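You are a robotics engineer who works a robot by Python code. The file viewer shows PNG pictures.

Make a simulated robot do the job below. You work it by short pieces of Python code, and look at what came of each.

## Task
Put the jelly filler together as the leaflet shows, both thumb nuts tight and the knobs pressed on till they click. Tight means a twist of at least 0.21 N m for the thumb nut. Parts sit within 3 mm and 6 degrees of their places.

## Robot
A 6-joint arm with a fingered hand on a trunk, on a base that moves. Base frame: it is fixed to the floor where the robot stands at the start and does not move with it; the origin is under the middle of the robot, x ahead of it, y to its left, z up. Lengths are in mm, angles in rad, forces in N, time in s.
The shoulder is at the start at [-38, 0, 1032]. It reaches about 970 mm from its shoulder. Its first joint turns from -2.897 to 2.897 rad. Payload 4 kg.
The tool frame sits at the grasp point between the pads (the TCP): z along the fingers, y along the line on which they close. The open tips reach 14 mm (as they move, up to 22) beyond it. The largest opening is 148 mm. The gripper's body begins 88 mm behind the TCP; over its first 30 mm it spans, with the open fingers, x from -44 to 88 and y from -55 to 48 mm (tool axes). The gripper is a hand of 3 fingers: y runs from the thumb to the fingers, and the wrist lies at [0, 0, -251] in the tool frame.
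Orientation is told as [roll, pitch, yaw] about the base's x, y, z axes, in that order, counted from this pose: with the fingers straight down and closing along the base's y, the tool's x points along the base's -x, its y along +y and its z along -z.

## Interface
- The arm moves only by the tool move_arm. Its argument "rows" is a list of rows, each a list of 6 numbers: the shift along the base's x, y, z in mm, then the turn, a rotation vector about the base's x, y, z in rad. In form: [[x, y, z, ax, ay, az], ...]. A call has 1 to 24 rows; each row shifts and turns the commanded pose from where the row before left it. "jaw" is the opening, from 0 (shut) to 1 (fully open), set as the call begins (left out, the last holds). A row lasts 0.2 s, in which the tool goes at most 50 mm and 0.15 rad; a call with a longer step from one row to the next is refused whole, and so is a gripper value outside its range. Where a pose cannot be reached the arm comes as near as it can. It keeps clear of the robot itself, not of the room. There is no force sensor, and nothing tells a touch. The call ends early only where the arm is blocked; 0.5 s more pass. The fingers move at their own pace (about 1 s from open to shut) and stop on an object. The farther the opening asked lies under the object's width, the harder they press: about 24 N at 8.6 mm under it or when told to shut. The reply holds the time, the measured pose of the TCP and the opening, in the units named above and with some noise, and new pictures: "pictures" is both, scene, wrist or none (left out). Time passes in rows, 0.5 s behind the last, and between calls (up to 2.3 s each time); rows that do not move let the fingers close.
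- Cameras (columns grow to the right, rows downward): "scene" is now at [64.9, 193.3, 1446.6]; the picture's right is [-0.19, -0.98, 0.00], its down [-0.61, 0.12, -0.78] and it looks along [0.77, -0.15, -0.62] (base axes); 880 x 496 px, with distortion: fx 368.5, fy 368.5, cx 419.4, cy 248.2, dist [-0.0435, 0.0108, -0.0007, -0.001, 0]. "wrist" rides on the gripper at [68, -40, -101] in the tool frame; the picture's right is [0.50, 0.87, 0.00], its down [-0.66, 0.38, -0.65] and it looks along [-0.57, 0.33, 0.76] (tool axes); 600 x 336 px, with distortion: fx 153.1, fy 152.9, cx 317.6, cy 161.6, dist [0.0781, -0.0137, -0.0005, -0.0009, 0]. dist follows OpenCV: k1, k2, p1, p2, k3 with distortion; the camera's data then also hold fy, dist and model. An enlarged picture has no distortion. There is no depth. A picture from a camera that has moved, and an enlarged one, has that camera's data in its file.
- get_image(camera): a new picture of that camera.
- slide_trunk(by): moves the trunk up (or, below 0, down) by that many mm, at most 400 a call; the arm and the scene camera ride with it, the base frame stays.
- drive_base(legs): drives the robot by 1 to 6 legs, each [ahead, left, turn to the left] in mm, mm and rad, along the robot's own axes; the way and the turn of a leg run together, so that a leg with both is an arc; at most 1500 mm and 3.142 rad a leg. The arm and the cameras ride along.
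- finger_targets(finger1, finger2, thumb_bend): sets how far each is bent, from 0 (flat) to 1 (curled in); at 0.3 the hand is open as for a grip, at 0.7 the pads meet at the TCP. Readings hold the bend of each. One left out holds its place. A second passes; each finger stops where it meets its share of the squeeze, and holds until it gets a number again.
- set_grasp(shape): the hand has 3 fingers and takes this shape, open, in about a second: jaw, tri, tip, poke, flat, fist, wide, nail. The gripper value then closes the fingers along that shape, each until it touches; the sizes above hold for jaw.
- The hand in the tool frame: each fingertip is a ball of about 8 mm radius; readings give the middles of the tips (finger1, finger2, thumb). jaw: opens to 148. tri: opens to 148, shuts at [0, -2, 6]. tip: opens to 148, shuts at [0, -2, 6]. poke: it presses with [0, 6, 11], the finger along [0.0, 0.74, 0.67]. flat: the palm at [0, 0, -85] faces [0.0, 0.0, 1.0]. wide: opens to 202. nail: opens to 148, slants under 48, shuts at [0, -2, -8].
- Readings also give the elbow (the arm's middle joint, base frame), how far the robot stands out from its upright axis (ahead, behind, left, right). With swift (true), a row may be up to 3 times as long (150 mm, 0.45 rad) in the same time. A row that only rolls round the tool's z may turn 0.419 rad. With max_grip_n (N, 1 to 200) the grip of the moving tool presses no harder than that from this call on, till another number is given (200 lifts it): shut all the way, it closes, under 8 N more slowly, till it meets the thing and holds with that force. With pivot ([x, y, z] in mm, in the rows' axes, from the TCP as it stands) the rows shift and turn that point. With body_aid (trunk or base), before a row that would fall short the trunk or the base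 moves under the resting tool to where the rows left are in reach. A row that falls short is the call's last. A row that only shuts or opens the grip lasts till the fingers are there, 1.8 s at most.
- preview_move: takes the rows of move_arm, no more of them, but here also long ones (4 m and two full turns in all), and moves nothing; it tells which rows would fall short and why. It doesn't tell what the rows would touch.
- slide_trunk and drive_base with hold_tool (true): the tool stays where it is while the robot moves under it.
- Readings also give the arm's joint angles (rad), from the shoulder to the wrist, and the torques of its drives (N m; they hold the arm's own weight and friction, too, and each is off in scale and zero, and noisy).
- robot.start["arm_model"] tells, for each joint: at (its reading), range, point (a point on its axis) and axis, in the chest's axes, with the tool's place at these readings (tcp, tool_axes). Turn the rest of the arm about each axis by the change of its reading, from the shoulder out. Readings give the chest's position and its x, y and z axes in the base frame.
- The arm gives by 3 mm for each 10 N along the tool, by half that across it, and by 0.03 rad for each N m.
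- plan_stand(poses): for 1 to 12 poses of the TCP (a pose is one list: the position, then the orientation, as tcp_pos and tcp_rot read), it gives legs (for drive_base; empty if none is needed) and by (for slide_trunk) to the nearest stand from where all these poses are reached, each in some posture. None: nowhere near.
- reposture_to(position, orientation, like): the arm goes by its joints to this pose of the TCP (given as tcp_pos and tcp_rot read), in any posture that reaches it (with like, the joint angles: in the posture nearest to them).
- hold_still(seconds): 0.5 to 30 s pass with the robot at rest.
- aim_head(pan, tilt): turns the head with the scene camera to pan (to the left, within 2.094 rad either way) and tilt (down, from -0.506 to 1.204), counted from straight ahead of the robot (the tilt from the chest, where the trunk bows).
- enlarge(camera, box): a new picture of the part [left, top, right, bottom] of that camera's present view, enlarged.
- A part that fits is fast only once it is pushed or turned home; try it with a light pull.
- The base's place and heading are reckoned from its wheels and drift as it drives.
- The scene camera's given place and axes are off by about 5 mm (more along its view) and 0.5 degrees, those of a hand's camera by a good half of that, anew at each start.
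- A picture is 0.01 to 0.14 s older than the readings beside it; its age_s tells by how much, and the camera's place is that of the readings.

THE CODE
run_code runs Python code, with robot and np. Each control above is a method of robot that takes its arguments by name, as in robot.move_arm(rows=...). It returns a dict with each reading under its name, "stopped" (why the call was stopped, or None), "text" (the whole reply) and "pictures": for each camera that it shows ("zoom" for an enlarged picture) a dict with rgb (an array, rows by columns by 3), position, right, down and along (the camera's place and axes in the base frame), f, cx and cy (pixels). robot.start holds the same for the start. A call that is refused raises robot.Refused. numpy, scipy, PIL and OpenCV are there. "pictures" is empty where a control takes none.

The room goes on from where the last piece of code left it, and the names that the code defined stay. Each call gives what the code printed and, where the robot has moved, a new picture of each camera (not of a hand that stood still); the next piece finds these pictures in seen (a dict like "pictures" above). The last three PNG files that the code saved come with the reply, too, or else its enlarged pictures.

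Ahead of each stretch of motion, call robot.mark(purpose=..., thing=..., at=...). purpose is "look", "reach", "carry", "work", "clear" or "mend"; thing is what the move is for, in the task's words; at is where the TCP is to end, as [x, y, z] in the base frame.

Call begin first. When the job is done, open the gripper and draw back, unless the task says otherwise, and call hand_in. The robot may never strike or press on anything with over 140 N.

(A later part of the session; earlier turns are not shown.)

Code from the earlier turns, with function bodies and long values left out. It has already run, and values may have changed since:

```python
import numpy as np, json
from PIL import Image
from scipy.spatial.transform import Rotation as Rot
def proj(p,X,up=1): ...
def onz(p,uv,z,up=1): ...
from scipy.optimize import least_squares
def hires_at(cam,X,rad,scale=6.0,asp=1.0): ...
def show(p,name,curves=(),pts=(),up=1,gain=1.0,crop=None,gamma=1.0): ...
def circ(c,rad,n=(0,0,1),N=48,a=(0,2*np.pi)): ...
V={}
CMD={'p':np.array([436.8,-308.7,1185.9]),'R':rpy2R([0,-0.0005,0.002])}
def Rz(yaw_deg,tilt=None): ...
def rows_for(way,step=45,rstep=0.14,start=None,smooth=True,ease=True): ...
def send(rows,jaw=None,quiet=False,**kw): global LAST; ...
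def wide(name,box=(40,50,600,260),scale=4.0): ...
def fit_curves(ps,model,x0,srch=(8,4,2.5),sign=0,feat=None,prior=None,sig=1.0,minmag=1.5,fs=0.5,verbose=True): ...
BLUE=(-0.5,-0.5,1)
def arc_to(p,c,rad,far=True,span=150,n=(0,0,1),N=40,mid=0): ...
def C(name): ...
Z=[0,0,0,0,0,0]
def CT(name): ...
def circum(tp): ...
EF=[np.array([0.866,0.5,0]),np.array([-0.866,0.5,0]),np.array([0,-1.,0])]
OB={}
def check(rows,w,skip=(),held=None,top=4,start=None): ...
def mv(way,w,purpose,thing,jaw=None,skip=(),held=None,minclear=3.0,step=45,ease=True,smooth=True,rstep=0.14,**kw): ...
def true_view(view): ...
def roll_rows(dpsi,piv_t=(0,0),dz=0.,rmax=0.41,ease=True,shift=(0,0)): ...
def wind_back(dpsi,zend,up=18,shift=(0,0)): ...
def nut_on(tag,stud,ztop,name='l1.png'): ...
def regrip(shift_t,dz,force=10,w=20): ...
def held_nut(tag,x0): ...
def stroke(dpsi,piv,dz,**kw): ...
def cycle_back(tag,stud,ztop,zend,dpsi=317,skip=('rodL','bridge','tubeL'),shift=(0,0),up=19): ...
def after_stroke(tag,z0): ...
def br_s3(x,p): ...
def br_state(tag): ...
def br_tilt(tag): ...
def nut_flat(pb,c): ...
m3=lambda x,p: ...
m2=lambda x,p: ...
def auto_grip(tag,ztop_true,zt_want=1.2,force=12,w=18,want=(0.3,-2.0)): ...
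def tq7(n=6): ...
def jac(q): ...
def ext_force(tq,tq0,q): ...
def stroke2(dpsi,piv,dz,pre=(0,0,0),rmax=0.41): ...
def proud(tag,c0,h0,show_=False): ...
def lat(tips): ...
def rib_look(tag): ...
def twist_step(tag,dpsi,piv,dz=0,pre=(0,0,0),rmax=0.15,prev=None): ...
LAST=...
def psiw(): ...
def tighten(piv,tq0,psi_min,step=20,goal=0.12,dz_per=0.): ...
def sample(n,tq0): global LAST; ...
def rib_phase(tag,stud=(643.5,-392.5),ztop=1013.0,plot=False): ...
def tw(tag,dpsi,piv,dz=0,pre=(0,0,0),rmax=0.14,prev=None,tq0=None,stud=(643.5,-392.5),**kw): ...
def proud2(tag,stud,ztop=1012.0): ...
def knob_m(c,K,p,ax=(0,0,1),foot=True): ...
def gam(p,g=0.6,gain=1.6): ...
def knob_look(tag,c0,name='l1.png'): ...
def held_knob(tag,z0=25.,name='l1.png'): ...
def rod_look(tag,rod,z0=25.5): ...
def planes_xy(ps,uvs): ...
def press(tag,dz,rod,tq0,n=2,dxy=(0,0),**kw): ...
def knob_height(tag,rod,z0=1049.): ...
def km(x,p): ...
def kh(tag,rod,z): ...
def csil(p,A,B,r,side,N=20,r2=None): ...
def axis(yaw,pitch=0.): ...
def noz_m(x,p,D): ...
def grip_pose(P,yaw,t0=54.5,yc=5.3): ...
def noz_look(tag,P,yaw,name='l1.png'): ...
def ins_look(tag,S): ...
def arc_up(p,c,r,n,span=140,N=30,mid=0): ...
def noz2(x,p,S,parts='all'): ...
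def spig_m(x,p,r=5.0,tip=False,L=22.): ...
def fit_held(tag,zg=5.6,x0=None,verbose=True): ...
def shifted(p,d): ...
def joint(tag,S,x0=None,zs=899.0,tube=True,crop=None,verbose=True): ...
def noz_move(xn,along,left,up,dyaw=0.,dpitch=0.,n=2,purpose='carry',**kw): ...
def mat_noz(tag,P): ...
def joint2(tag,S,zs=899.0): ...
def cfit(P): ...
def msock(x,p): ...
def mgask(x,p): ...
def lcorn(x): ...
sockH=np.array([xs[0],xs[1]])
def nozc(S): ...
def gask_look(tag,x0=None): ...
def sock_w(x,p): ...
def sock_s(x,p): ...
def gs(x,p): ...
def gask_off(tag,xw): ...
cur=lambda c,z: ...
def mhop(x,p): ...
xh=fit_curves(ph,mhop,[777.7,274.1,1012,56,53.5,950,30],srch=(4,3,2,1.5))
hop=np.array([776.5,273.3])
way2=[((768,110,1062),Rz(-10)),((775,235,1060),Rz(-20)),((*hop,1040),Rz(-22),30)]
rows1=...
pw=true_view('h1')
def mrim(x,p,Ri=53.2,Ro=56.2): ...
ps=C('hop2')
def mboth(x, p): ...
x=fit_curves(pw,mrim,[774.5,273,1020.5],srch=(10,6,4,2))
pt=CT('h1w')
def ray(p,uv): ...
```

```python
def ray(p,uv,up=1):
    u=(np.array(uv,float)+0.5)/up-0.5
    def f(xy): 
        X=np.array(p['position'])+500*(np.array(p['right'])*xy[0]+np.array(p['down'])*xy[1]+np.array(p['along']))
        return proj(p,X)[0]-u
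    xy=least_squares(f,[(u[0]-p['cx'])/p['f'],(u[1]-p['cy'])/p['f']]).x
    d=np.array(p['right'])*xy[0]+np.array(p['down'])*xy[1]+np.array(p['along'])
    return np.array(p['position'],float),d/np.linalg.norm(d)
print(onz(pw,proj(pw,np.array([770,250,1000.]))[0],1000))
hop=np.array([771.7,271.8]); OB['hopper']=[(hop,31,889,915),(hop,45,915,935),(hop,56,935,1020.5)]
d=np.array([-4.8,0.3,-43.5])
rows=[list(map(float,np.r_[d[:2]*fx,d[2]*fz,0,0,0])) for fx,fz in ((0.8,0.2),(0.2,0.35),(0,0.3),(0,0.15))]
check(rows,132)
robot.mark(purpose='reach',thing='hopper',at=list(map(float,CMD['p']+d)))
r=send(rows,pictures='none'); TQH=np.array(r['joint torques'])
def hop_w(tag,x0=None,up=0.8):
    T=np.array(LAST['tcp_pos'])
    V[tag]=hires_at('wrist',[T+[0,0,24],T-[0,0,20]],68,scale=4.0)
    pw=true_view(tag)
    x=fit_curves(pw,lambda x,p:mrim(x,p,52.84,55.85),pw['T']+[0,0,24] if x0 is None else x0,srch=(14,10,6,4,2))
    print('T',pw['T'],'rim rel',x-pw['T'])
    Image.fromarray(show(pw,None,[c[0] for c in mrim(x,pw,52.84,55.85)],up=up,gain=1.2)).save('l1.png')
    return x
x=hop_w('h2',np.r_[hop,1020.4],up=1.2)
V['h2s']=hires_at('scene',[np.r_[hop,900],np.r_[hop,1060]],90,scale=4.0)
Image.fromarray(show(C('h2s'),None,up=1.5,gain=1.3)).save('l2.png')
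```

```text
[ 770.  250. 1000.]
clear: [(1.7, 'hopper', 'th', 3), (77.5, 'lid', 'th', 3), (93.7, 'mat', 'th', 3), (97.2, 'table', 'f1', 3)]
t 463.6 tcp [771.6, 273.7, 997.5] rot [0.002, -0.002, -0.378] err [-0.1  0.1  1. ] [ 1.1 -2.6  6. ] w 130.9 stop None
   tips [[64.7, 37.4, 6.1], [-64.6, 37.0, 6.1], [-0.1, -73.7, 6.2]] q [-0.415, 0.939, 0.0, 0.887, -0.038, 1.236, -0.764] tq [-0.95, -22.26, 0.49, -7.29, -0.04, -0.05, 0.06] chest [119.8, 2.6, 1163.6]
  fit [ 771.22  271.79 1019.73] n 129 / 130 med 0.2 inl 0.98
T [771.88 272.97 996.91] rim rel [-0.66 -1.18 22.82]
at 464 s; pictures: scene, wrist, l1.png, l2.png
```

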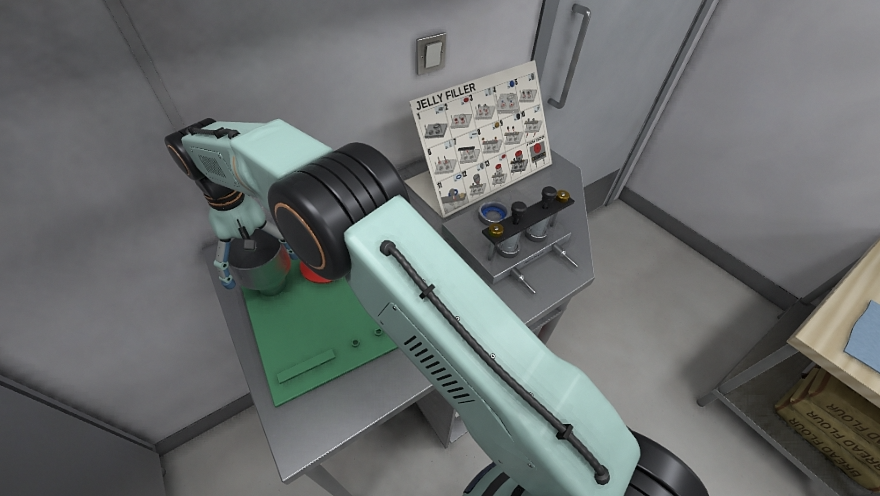

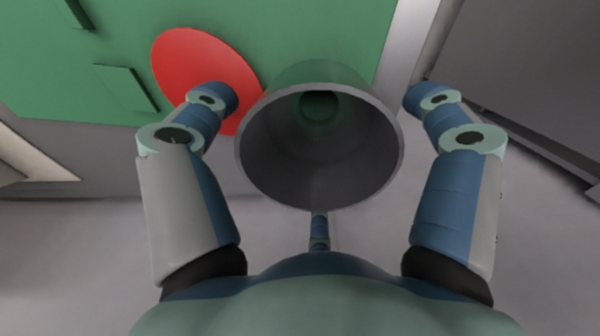

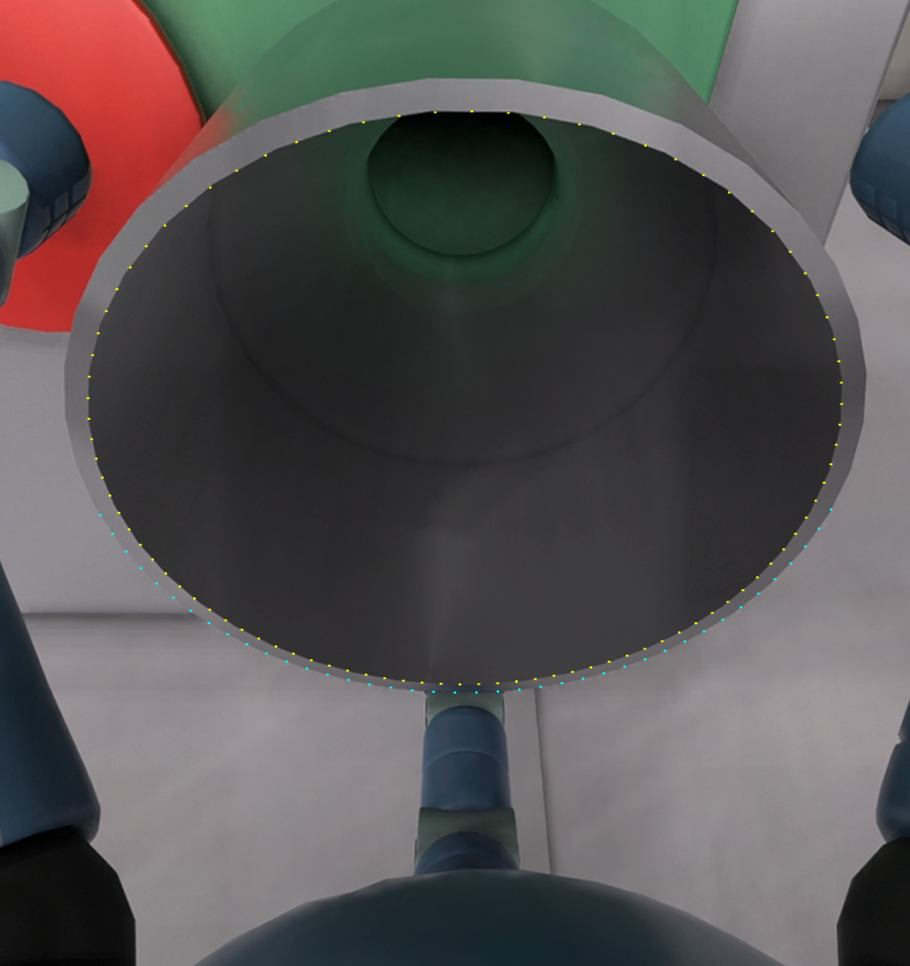

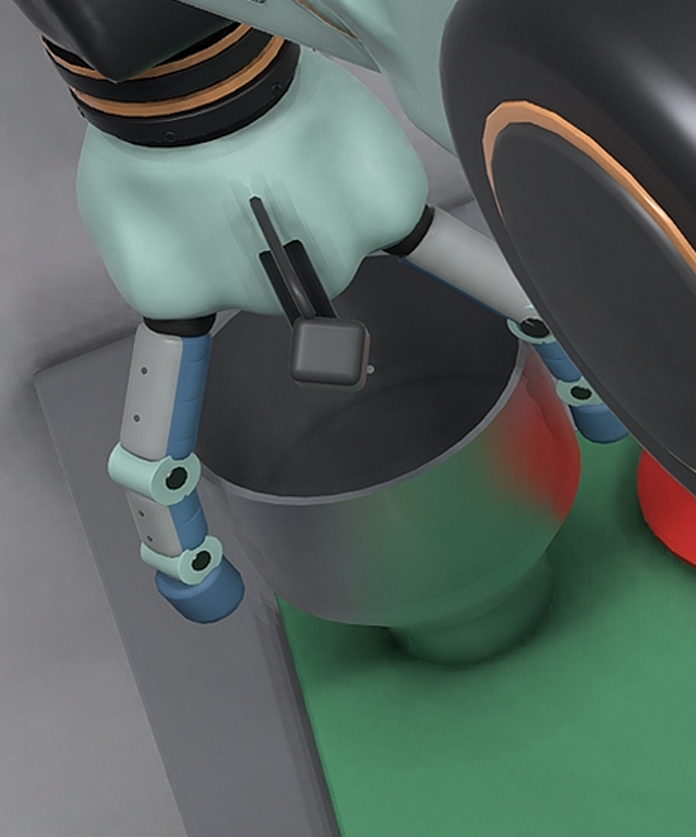

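```python
robot.mark(purpose='reach',thing='hopper',at=list(map(float,CMD['p'])))
r=send([Z],jaw=0,max_grip_n=18,pictures='none')
print(circum(np.array(LAST['fingertips'])), ext_force(r['joint torques'],TQH,r['joint angles']).round(2))
x=hop_w('h3',up=1.2)
V['h3s']=hires_at('scene',[np.r_[hop,900],np.r_[hop,1060]],90,scale=4.0)
Image.fromarray(show(C('h3s'),None,up=1.5,gain=1.3)).save('l2.png')
```

```text
t 465.3 tcp [771.4, 273.8, 997.3] rot [0.002, -0.002, -0.378] err [-0.3  0.2  0.8] [ 1.1 -2.6  6. ] w 104.4 stop None
   tips [[51.6, 29.6, 5.9], [-52.1, 29.9, 6.6], [0.2, -62.9, 5.8]] q [-0.415, 0.939, 0.0, 0.887, -0.037, 1.234, -0.764] tq [-0.56, -23.09, 0.59, -7.23, -0.11, -0.19, 0.02] chest [119.7, 2.6, 1163.6]
(array([-0.34, -2.07]), np.float64(60.83448269340276)) [-0.56  0.07 -0.31 -0.04]
  fit [ 771.68  271.68 1019.86] n 128 / 130 med 0.18 inl 1.0
T [771.93 273.23 996.82] rim rel [-0.25 -1.55 23.04]
at 465 s; pictures: scene, wrist, l1.png, l2.png
```

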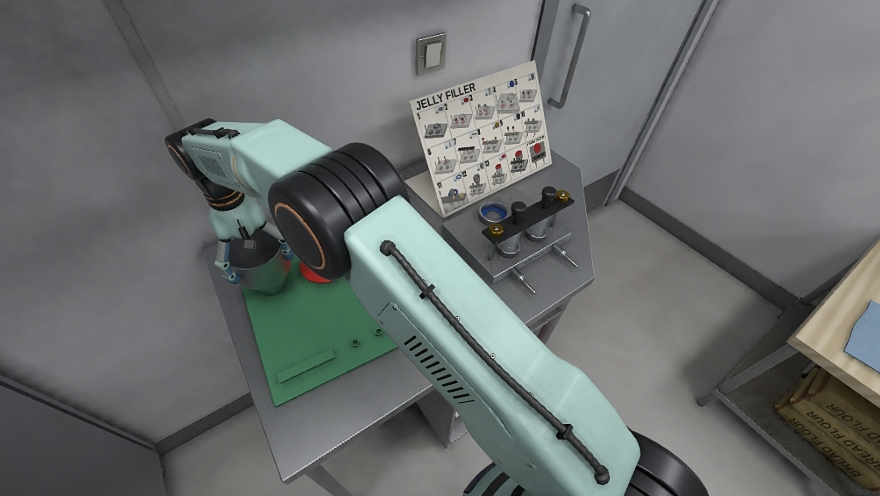

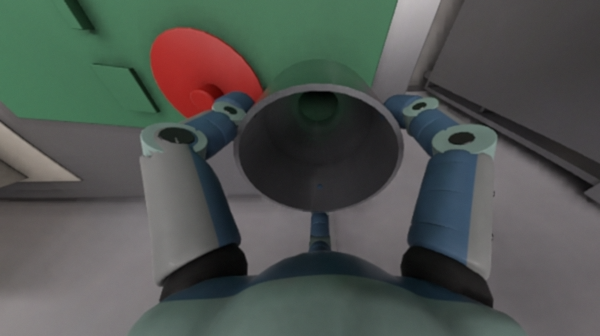

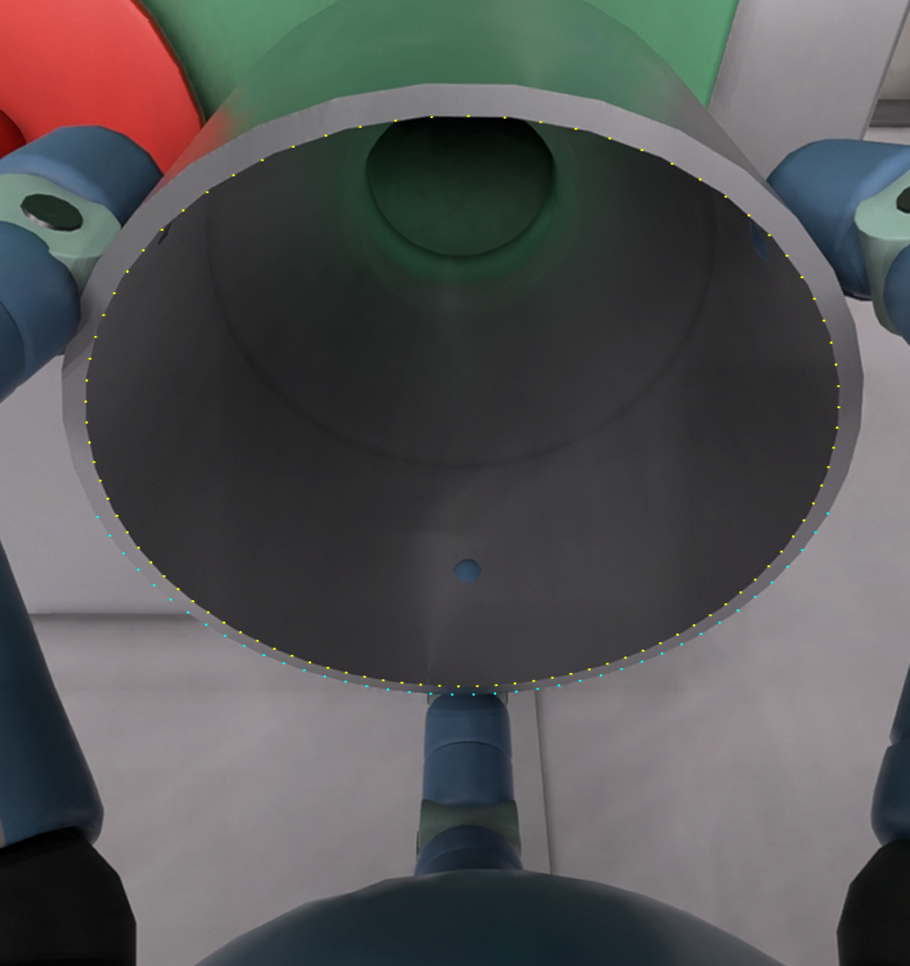

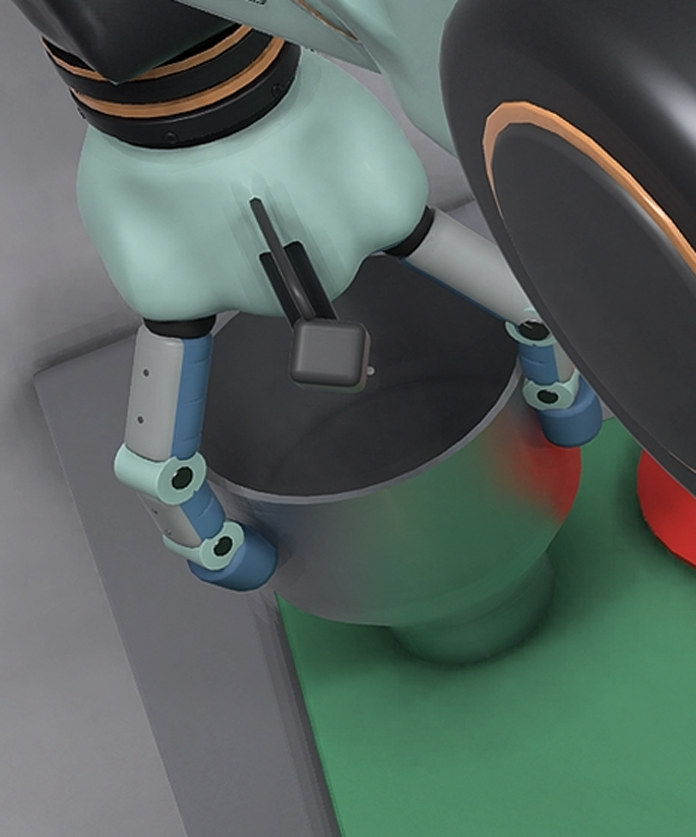

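```python
OB.pop('hopper',None)
rows=[[0,0,7,0,0,0],[-0.3,-1,14,0,0,0],[-1,-5,19,0,0,0]]
robot.mark(purpose='carry',thing='hopper',at=[float(sockH[0]),float(sockH[1]),1023.])
r=send(rows,pictures='none')
print(circum(np.array(LAST['fingertips'])), ext_force(r['joint torques'],TQH,r['joint angles']).round(2))
x=hop_w('h4',up=1.2)
V['h4s']=hires_at('scene',[np.r_[hop,900],np.r_[hop,1080]],90,scale=4.0)
Image.fromarray(show(C('h4s'),None,up=1.5,gain=1.3)).save('l2.png')
```

```text
t 466.3 tcp [771.1, 266.7, 1036.3] rot [0.002, -0.003, -0.378] err [ 0.7 -0.9 -0.2] [ 0.7 -3.5  6. ] w 104.1 stop None
   tips [[50.1, 29.1, 6.7], [-51.7, 30.7, 6.7], [0.2, -62.9, 5.8]] q [-0.408, 0.892, 0.0, 0.864, -0.037, 1.304, -0.773] tq [-1.14, -23.39, 0.53, -8.62, -0.04, 0.07, 0.03] chest [119.9, 2.6, 1163.6]
(array([-1.31, -2.55]), np.float64(60.37055732430247)) [ 0.37  0.11 -2.88 -0.03]
  fit [ 771.12  264.24 1058.91] n 128 / 130 med 0.22 inl 0.98
T [ 771.25  265.76 1036.05] rim rel [-0.13 -1.52 22.87]
at 466 s; pictures: scene, wrist, l1.png, l2.png
```

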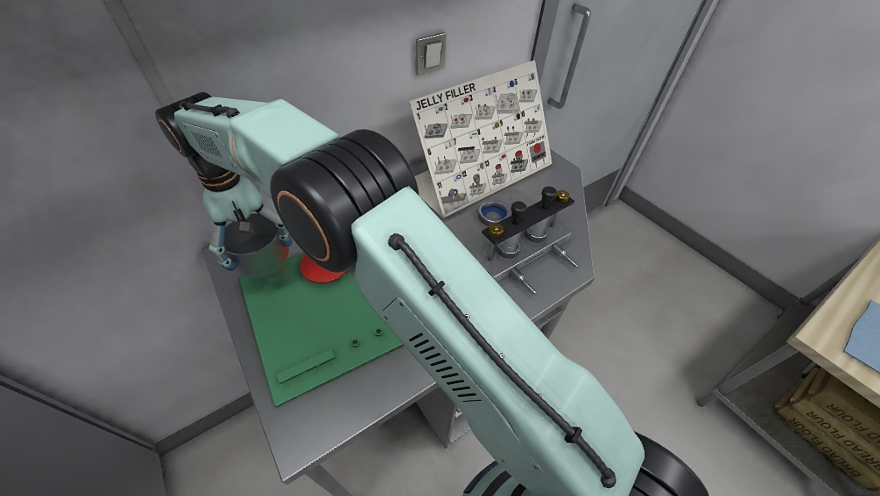

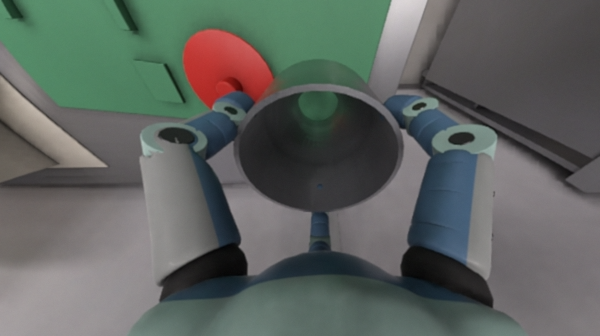

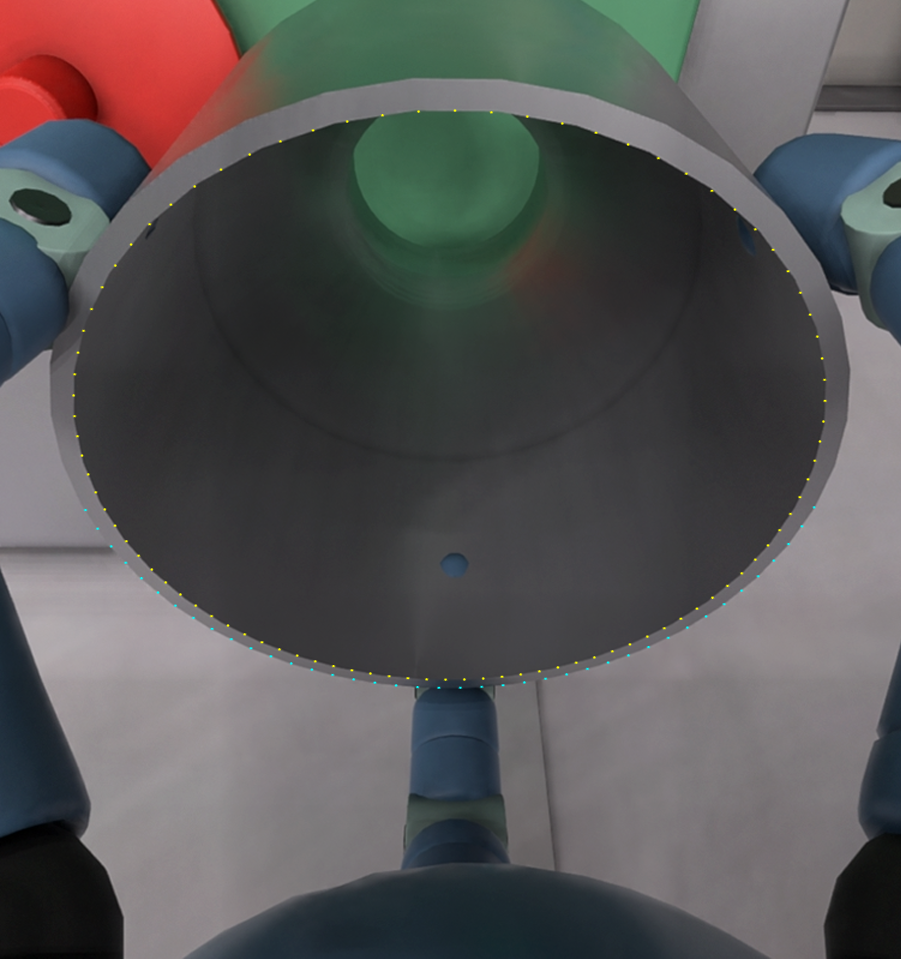

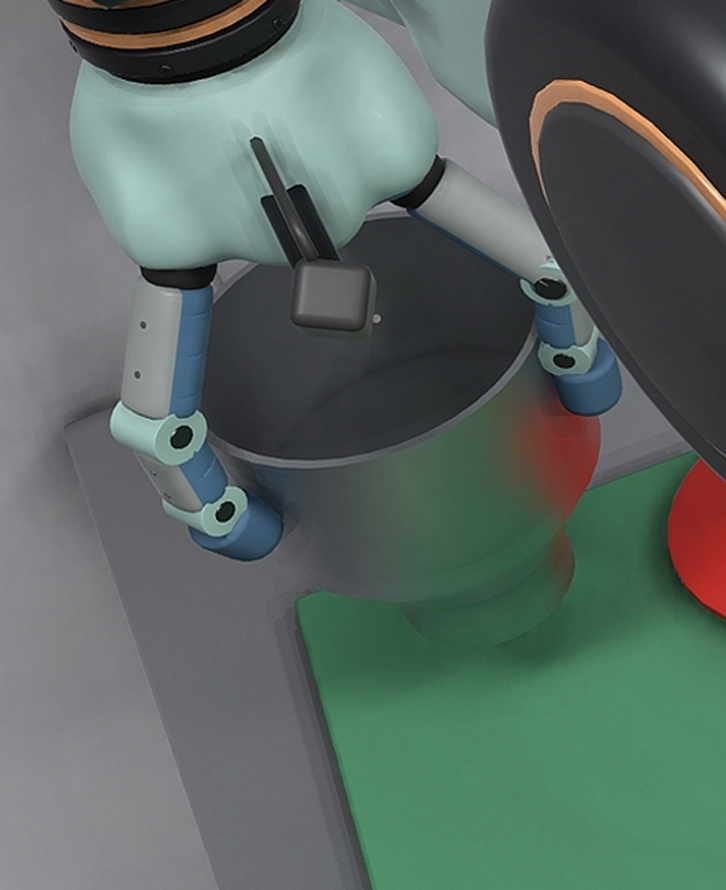

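```python
way=[((768,215,1064),Rz(-22),35),((748,-60,1072),Rz(-22)),((735,-240,1068),Rz(-22)),((733.2,-277.4,1052),Rz(-22),28)]
rows=rows_for(way,45)
print(check(rows,106,held=(31,107)), check(rows,106,held=(56,46)))
r=mv(way,106,'carry','hopper',held=(31,107),minclear=8)
print(circum(np.array(LAST['fingertips'])))
TQH2=np.array(r['joint torques'])
x=hop_w('h5',up=1.2)
V['h5s']=hires_at('scene',[np.r_[sockH,915],np.r_[sockH,1040]],75,scale=6.0)
Image.fromarray(show(C('h5s'),None,up=2,gain=1.3)).save('l2.png')
```

```text
clear: [(14.5, 'sockH', 'held', 14), (27.2, 'lid', 'held', 2), (47.7, 'knobOnR', 'th', 14), (47.8, 'knobOnL', 'f1', 14)]
clear: [(38.1, 'tubeL', 'held', 13), (38.4, 'knobOnL', 'held', 13), (42.3, 'tubeR', 'held', 14), (42.8, 'knobOnR', 'held', 14)]
14.5 38.1
clear: [(14.5, 'sockH', 'held', 14), (27.2, 'lid', 'held', 2), (47.7, 'knobOnR', 'th', 14), (47.8, 'knobOnL', 'f1', 14)]
t 469.7 tcp [733.4, -278.9, 1050.9] rot [-0.003, 0.0, -0.377] err [ 0.2 -1.5 -1.1] [-2.8  1.1  7. ] w 104.0 stop None
   tips [[50.1, 29.1, 6.7], [-51.7, 30.7, 6.7], [0.2, -62.9, 5.8]] q [0.459, 0.78, 0.0, 1.042, 0.038, 1.243, -1.662] tq [-0.18, -23.28, 0.51, -8.19, -0.14, -0.08, 0.1] chest [120.0, 2.3, 1163.6]
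(array([-1.31, -2.55]), np.float64(60.37055732430247))
  fit [ 733.93 -280.58 1073.32] n 126 / 130 med 0.6 inl 0.8
T [ 733.66 -278.95 1050.68] rim rel [ 0.27 -1.63 22.64]
at 470 s; pictures: scene, wrist, l1.png, l2.png
```

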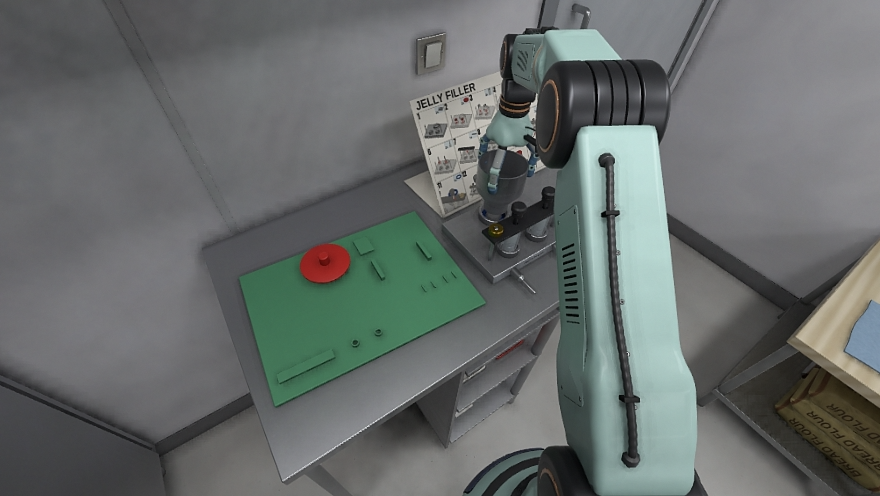

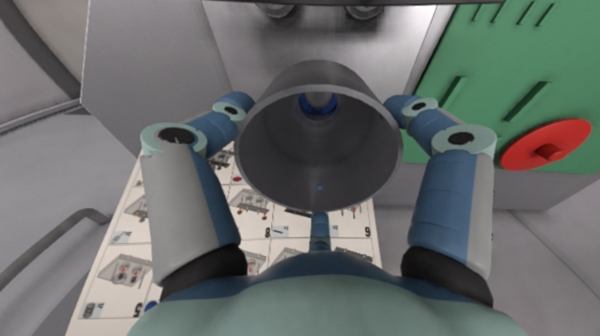

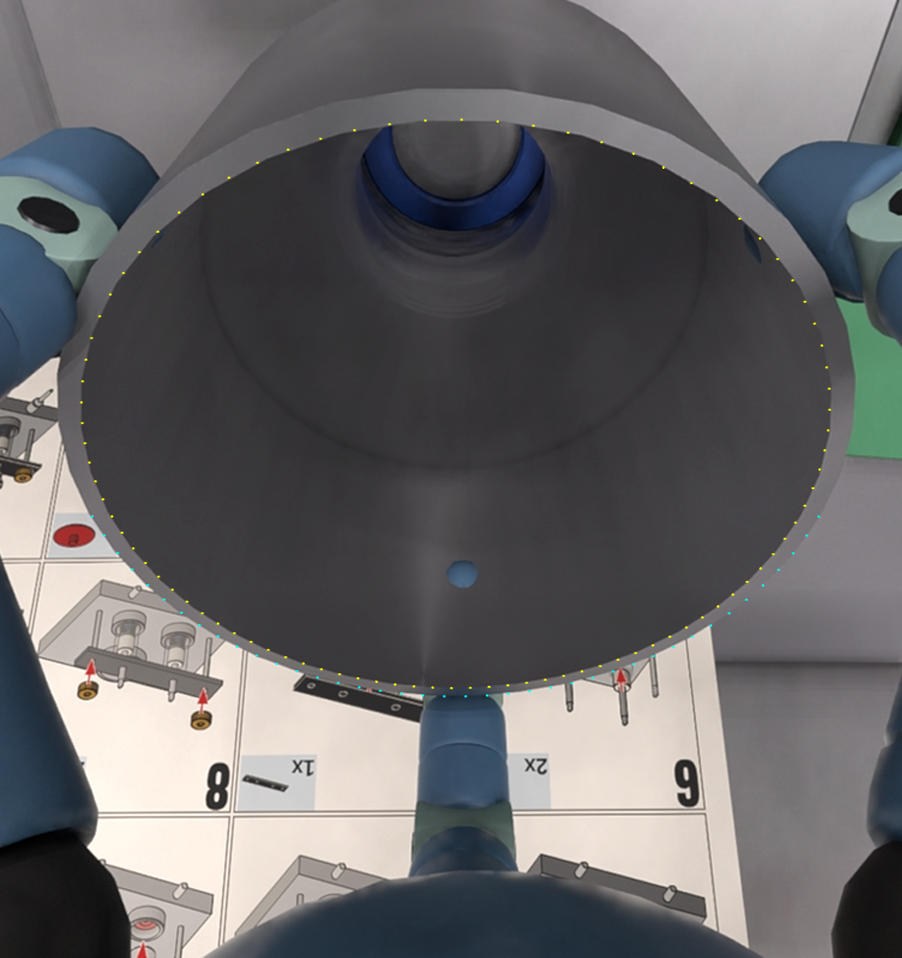

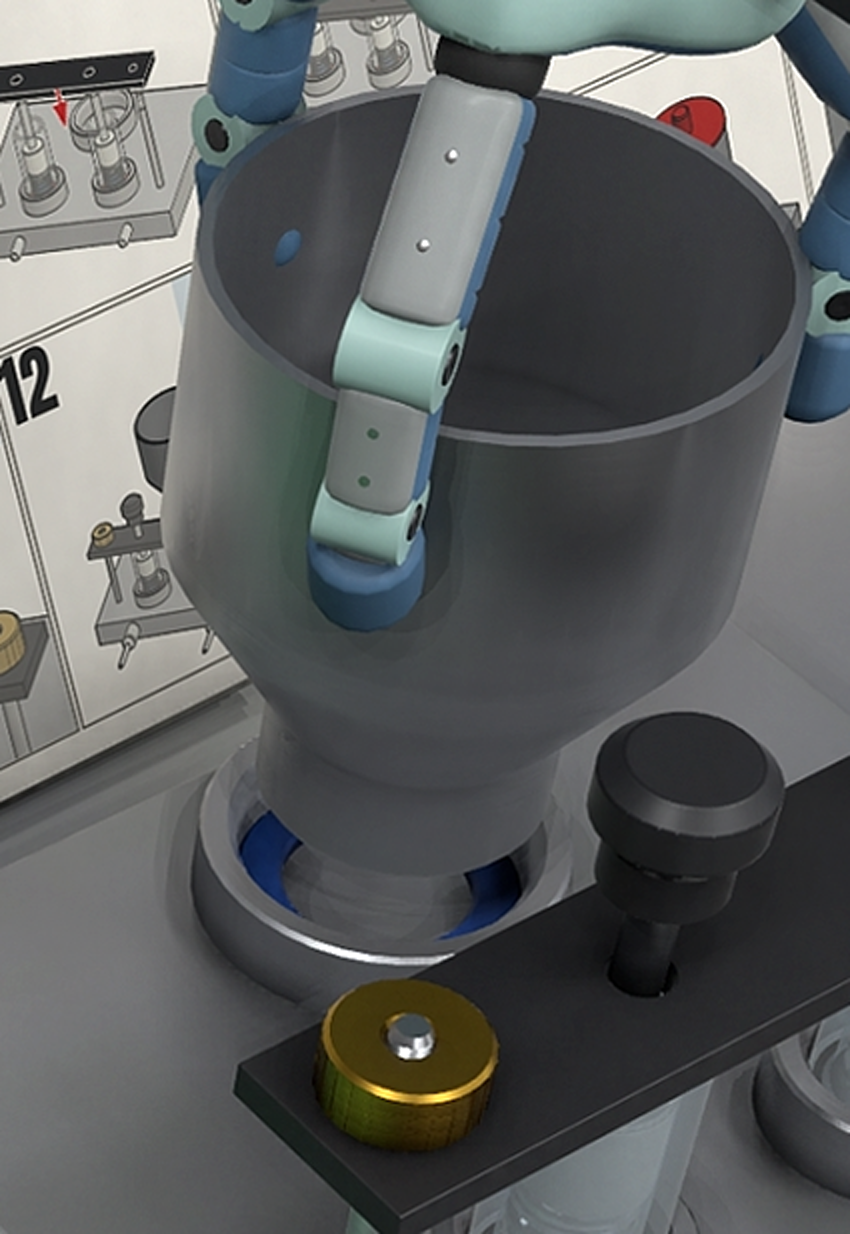

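```python
def nrm(x): 
    n=np.array([x[3],x[4],1.]); return n/np.linalg.norm(n)
HP=dict(Ri=52.84,Ro=55.85,hs=70.,H=130.,Rb=27.,Rn=30.)
def hopm_w(x,p,hp=HP,neck=True):
    c=np.array(x[:3]); n=nrm(x)
    o=[(circ(c,hp['Ri'],n=n,N=90),{}),(arc_to(p,c,hp['Ro'],far=True,span=170,n=n),{'closed':False}),
       (arc_to(p,c-n*hp['hs'],hp['Ro'],far=False,span=60,n=n),{'closed':False})]
    if neck: o.append((arc_to(p,c-n*hp['H'],hp['Rb'],far=True,span=170,n=n),{'closed':False}))
    return o
p1=true_view('h1'); p4=true_view('h4'); p3=true_view('h3')
def mm(x,p):
    hp=dict(HP,hs=x[3],Rb=x[4],H=x[5]); o=hopm_w([x[0],x[1],x[2],0,0],p,hp)
    return [o[0],o[1],o[3],(arc_to(p,[x[0],x[1],x[2]-x[3]],52.84,far=True,span=170),{'closed':False,'k':0.01})]
xx=fit_curves(p1,lambda x,p:mm(x,p)[:3],[771.5,271.7,1020.5,70,27,130],srch=(8,5,3,2),prior=lambda x:(x[3]-70))
Image.fromarray(show(p1,None,[c[0] for c in mm(xx,p1)],up=1,gain=1.4)).save('l1.png')
HP.update(Rb=xx[4],H=xx[5])
ps=C('h5s')
def hopm_s(x,p,hp=HP):
    c=np.array(x[:3]); n=nrm(x)
    return [(arc_to(p,c,hp['Ri'],far=False,span=60,n=n,mid=50),{'closed':False}),(arc_to(p,c,hp['Ri'],far=False,span=45,n=n,mid=-60),{'closed':False}),
            (arc_to(p,c,hp['Ri'],far=True,span=50,n=n,mid=55),{'closed':False}),(arc_to(p,c,hp['Ri'],far=True,span=60,n=n,mid=-45),{'closed':False}),
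            (arc_to(p,c-n*hp['H'],hp['Rn'],far=False,span=170,n=n),{'closed':False})]
x0=np.r_[733.9,-280.6,1073.3,0,0]
Image.fromarray(show(ps,None,[c[0] for c in hopm_s(x0,ps)],up=2,gain=1.3)).save('l2.png')
```

```text
fit [ 771.45  271.77 1020.51   70.     27.26  133.14] n 157 / 170 med 0.19 inl 0.96
at 470 s; pictures: l1.png, l2.png
```

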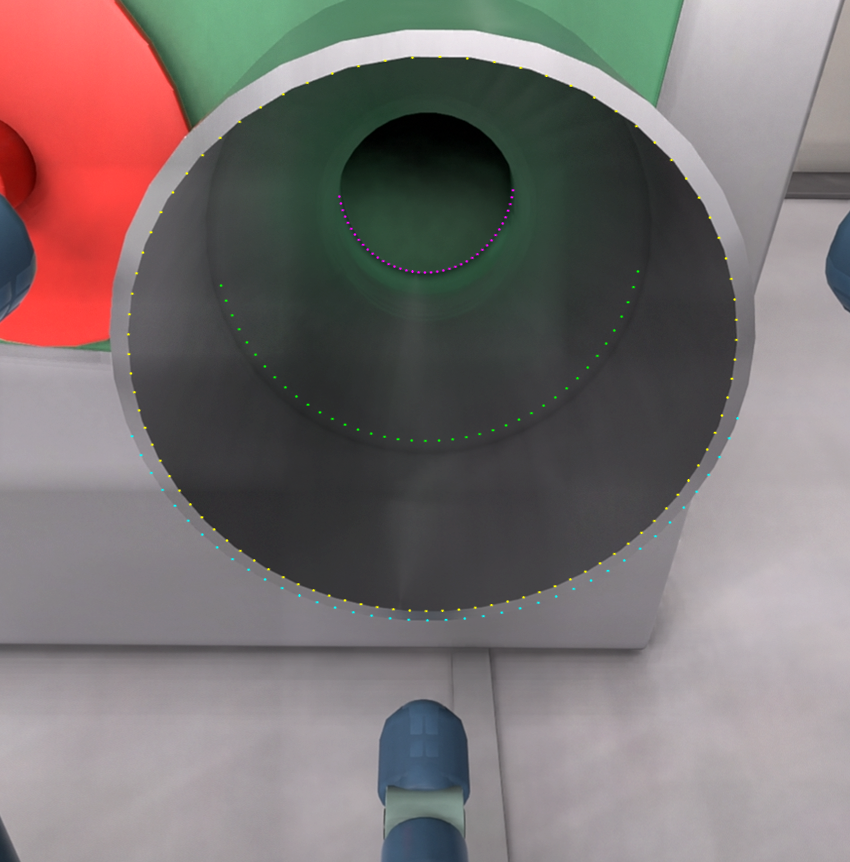

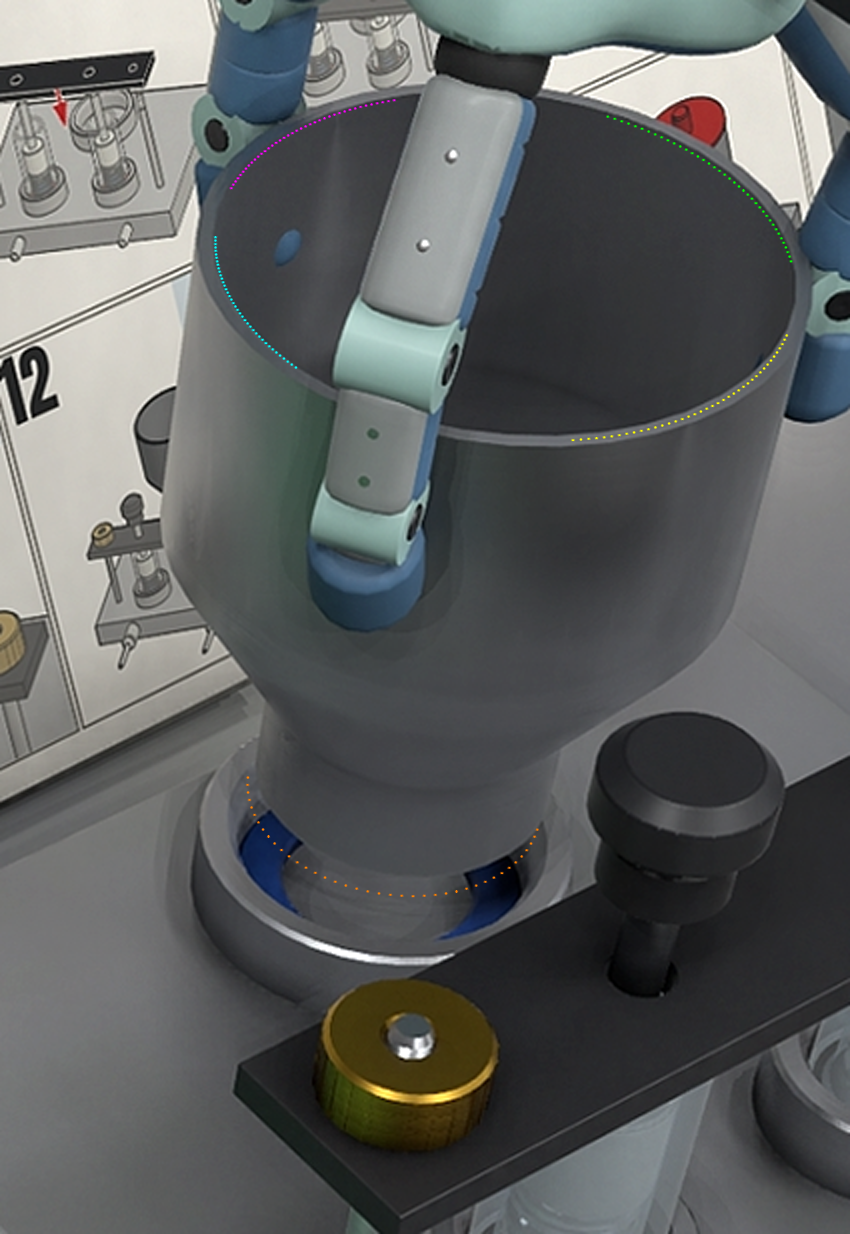

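```python
xx=fit_curves(p1,lambda x,p:mm(x,p)[:3],[771.5,271.7,1020.5,70,27,130],srch=(5,3,2),prior=lambda x:np.r_[x[3]-70,(x[5]-130)*100])
HP.update(Rb=xx[4],H=130.)
def hw(x,p): o=hopm_w(x,p); return [o[0],o[1],o[3]]
for t in ('h1','h2','h3','h4'):
    p=true_view(t); c=np.r_[hop,1020.3] if t!='h4' else np.array([771.1,264.2,1058.9])
    x=fit_curves(p,hw,np.r_[c,0,0],srch=(6,4,2),verbose=False); print(t,x[:3].round(2),np.degrees(x[3:]).round(2),'neck',(x[:3]-nrm(x)*130).round(1))
def hop_fit(tag,x0):
    pw=true_view(tag); ps=C(tag+'s')
    xr=fit_curves(pw,lambda x,p:hopm_w(x,p)[:2],x0,srch=(8,6,4,2)); print(' rim only',xr[:3].round(2),np.degrees(xr[3:]).round(2),'neck',(xr[:3]-nrm(xr)*130).round(1))
    xw=fit_curves(pw,hw,xr,srch=(6,4,2)); print(' wrist',xw[:3].round(2),np.degrees(xw[3:]).round(2),'neck',(xw[:3]-nrm(xw)*130).round(1))
    xs=fit_curves(ps,hopm_s,xw,srch=(6,4,2,1.5)); print(' scene',xs[:3].round(2),np.degrees(xs[3:]).round(2),'neck',(xs[:3]-nrm(xs)*130).round(1))
    ss=fit_curves(ps,sock_s,[*sockH,930.2],srch=(3,2,1.5),prior=lambda x:(x[2]-930.2)*30)
    gi=lambda x,p:[(arc_to(p,[x[0],x[1],912.],19.8,far=True,span=170),{'closed':False,'feat':BLUE})]
    gw=fit_curves(pw,gi,[734.3,-280.5],srch=(6,4,2))
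    Image.fromarray(show(pw,None,[c[0] for c in hw(xw,pw)]+[gi(gw,pw)[0][0]],up=1.3,gain=1.4)).save('l1.png')
    Image.fromarray(show(ps,None,[c[0] for c in hopm_s(xs,ps)]+[sock_s(ss,ps)[0][0]],up=2,gain=1.3)).save('l2.png')
    A=[];b=[]
    for p,xh,s in ((pw,xw,gw),(ps,xs,ss)):
        gg=xh[:3]-nrm(xh)*130
        d=s[:2]-p['position'][:2]; d/=np.linalg.norm(d); n=np.array([-d[1],d[0]]); A.append(n); b.append(n@(gg[:2]-s[:2])); print('  view',np.round(gg[:2]-s[:2],2),'lateral',n.round(2),round(b[-1],2))
    print('neck - socket',np.linalg.solve(np.array(A),np.array(b)).round(2))
    return xw,xs
xw,xs_=hop_fit('h5',x0)
```

```text
fit [ 771.45  271.77 1020.51   70.     26.1   130.  ] n 149 / 170 med 0.17 inl 0.99
h1 [ 771.45  271.75 1020.5 ] [-0.   -0.05] neck [771.5 271.9 890.5]
h2 [ 771.2   271.82 1019.71] [ 0.01 -0.01] neck [771.2 271.8 889.7]
h3 [ 771.65  271.7  1019.85] [ 0.09 -0.03] neck [771.5 271.8 889.9]
h4 [ 771.09  264.34 1058.98] [0.09 0.16] neck [770.9 264.  929. ]
  fit [ 733.86 -280.44 1073.48    0.      0.01] n 124 / 130 med 0.17 inl 0.98
 rim only [ 733.86 -280.44 1073.48] [0.29 0.33] neck [ 733.2 -281.2  943.5]
  fit [ 733.85 -280.44 1073.51    0.01    0.01] n 165 / 170 med 0.18 inl 0.98
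 wrist [ 733.85 -280.44 1073.51] [0.33 0.34] neck [ 733.1 -281.2  943.5]
  fit [ 736.46 -282.12 1072.09    0.      0.01] n 195 / 200 med 0.33 inl 0.96
 scene [ 736.46 -282.12 1072.09] [0.05 0.78] neck [ 736.3 -283.9  942.1]
  fit [ 733.62 -280.6   930.2 ] n 28 / 40 med 0.16 inl 1.0
  fit [ 734.28 -279.72] n 40 / 40 med 0.51 inl 0.78
  view [-1.17 -1.5 ] lateral [-0.16  0.99] -1.29
  view [ 2.72 -3.3 ] lateral [0.65 0.76] -0.74
neck - socket [ 0.33 -1.25]
at 470 s; pictures: l1.png, l2.png
```

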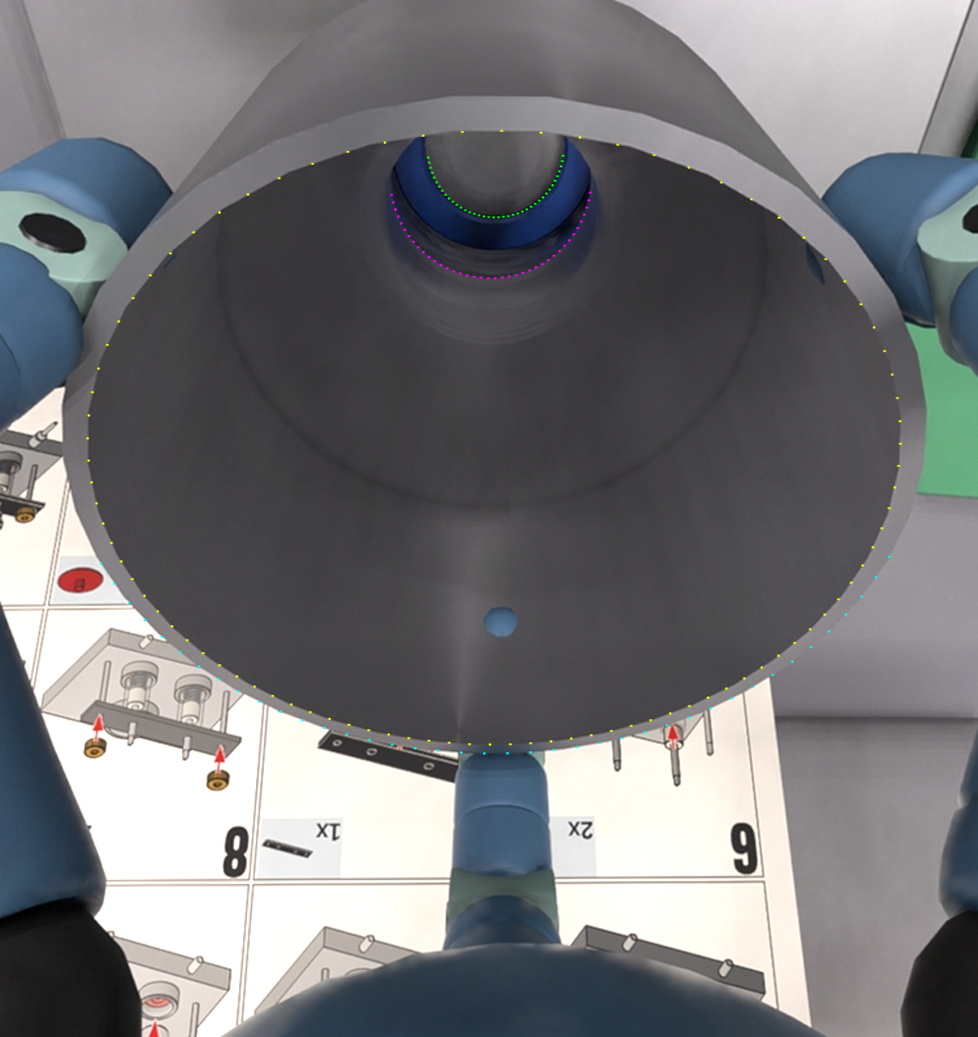

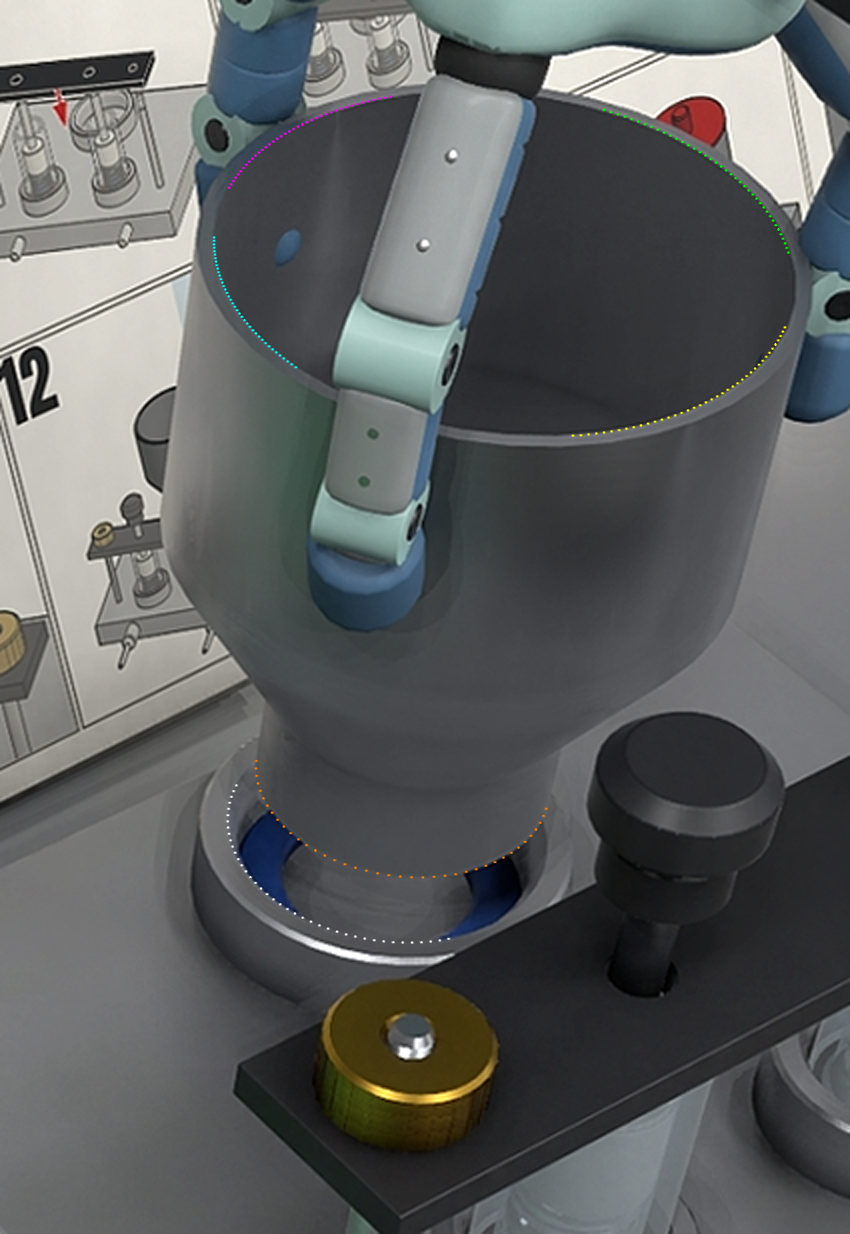

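```python
def hop_down(d,fr=(0.5,0.3,0.2),purpose='carry',rv=(0,0,0)):
    d=np.array(d,float)
    rows=[list(map(float,np.r_[d[:2]*(1 if i==0 else 0),d[2]*f,np.array(rv)*(1 if i==0 else 0)])) for i,f in enumerate(fr)]
    robot.mark(purpose=purpose,thing='hopper',at=list(map(float,CMD['p']+d)))
    r=send(rows,pictures='none'); print('force',ext_force(r['joint torques'],TQH2,r['joint angles']).round(2)); return r
r=hop_down([0.7,1.1,-22],fr=(0.4,0.3,0.3))
x=hop_w('h6',up=1.2)
V['h6s']=hires_at('scene',[np.r_[sockH,915],np.r_[sockH,1020]],75,scale=6.0)
Image.fromarray(show(C('h6s'),None,up=2,gain=1.3)).save('l2.png')
```

```text
t 470.7 tcp [734.6, -278.1, 1029.0] rot [-0.005, -0.002, -0.377] err [ 0.7 -1.8 -1. ] [-5.4 -0.   7. ] w 104.0 stop None
   tips [[50.1, 29.1, 6.7], [-51.7, 30.7, 6.7], [0.2, -62.9, 5.8]] q [0.456, 0.796, 0.0, 1.072, 0.038, 1.194, -1.66] tq [0.71, -22.81, 0.69, -8.46, -0.09, 0.03, 0.08] chest [120.0, 2.5, 1163.6]
force [ 0.31 -0.18 -0.21 -0.01]
  fit [ 734.66 -279.84 1052.06] n 124 / 130 med 0.56 inl 0.81
T [ 734.47 -278.09 1029.38] rim rel [ 0.19 -1.75 22.68]
at 471 s; pictures: scene, wrist, l1.png, l2.png
```

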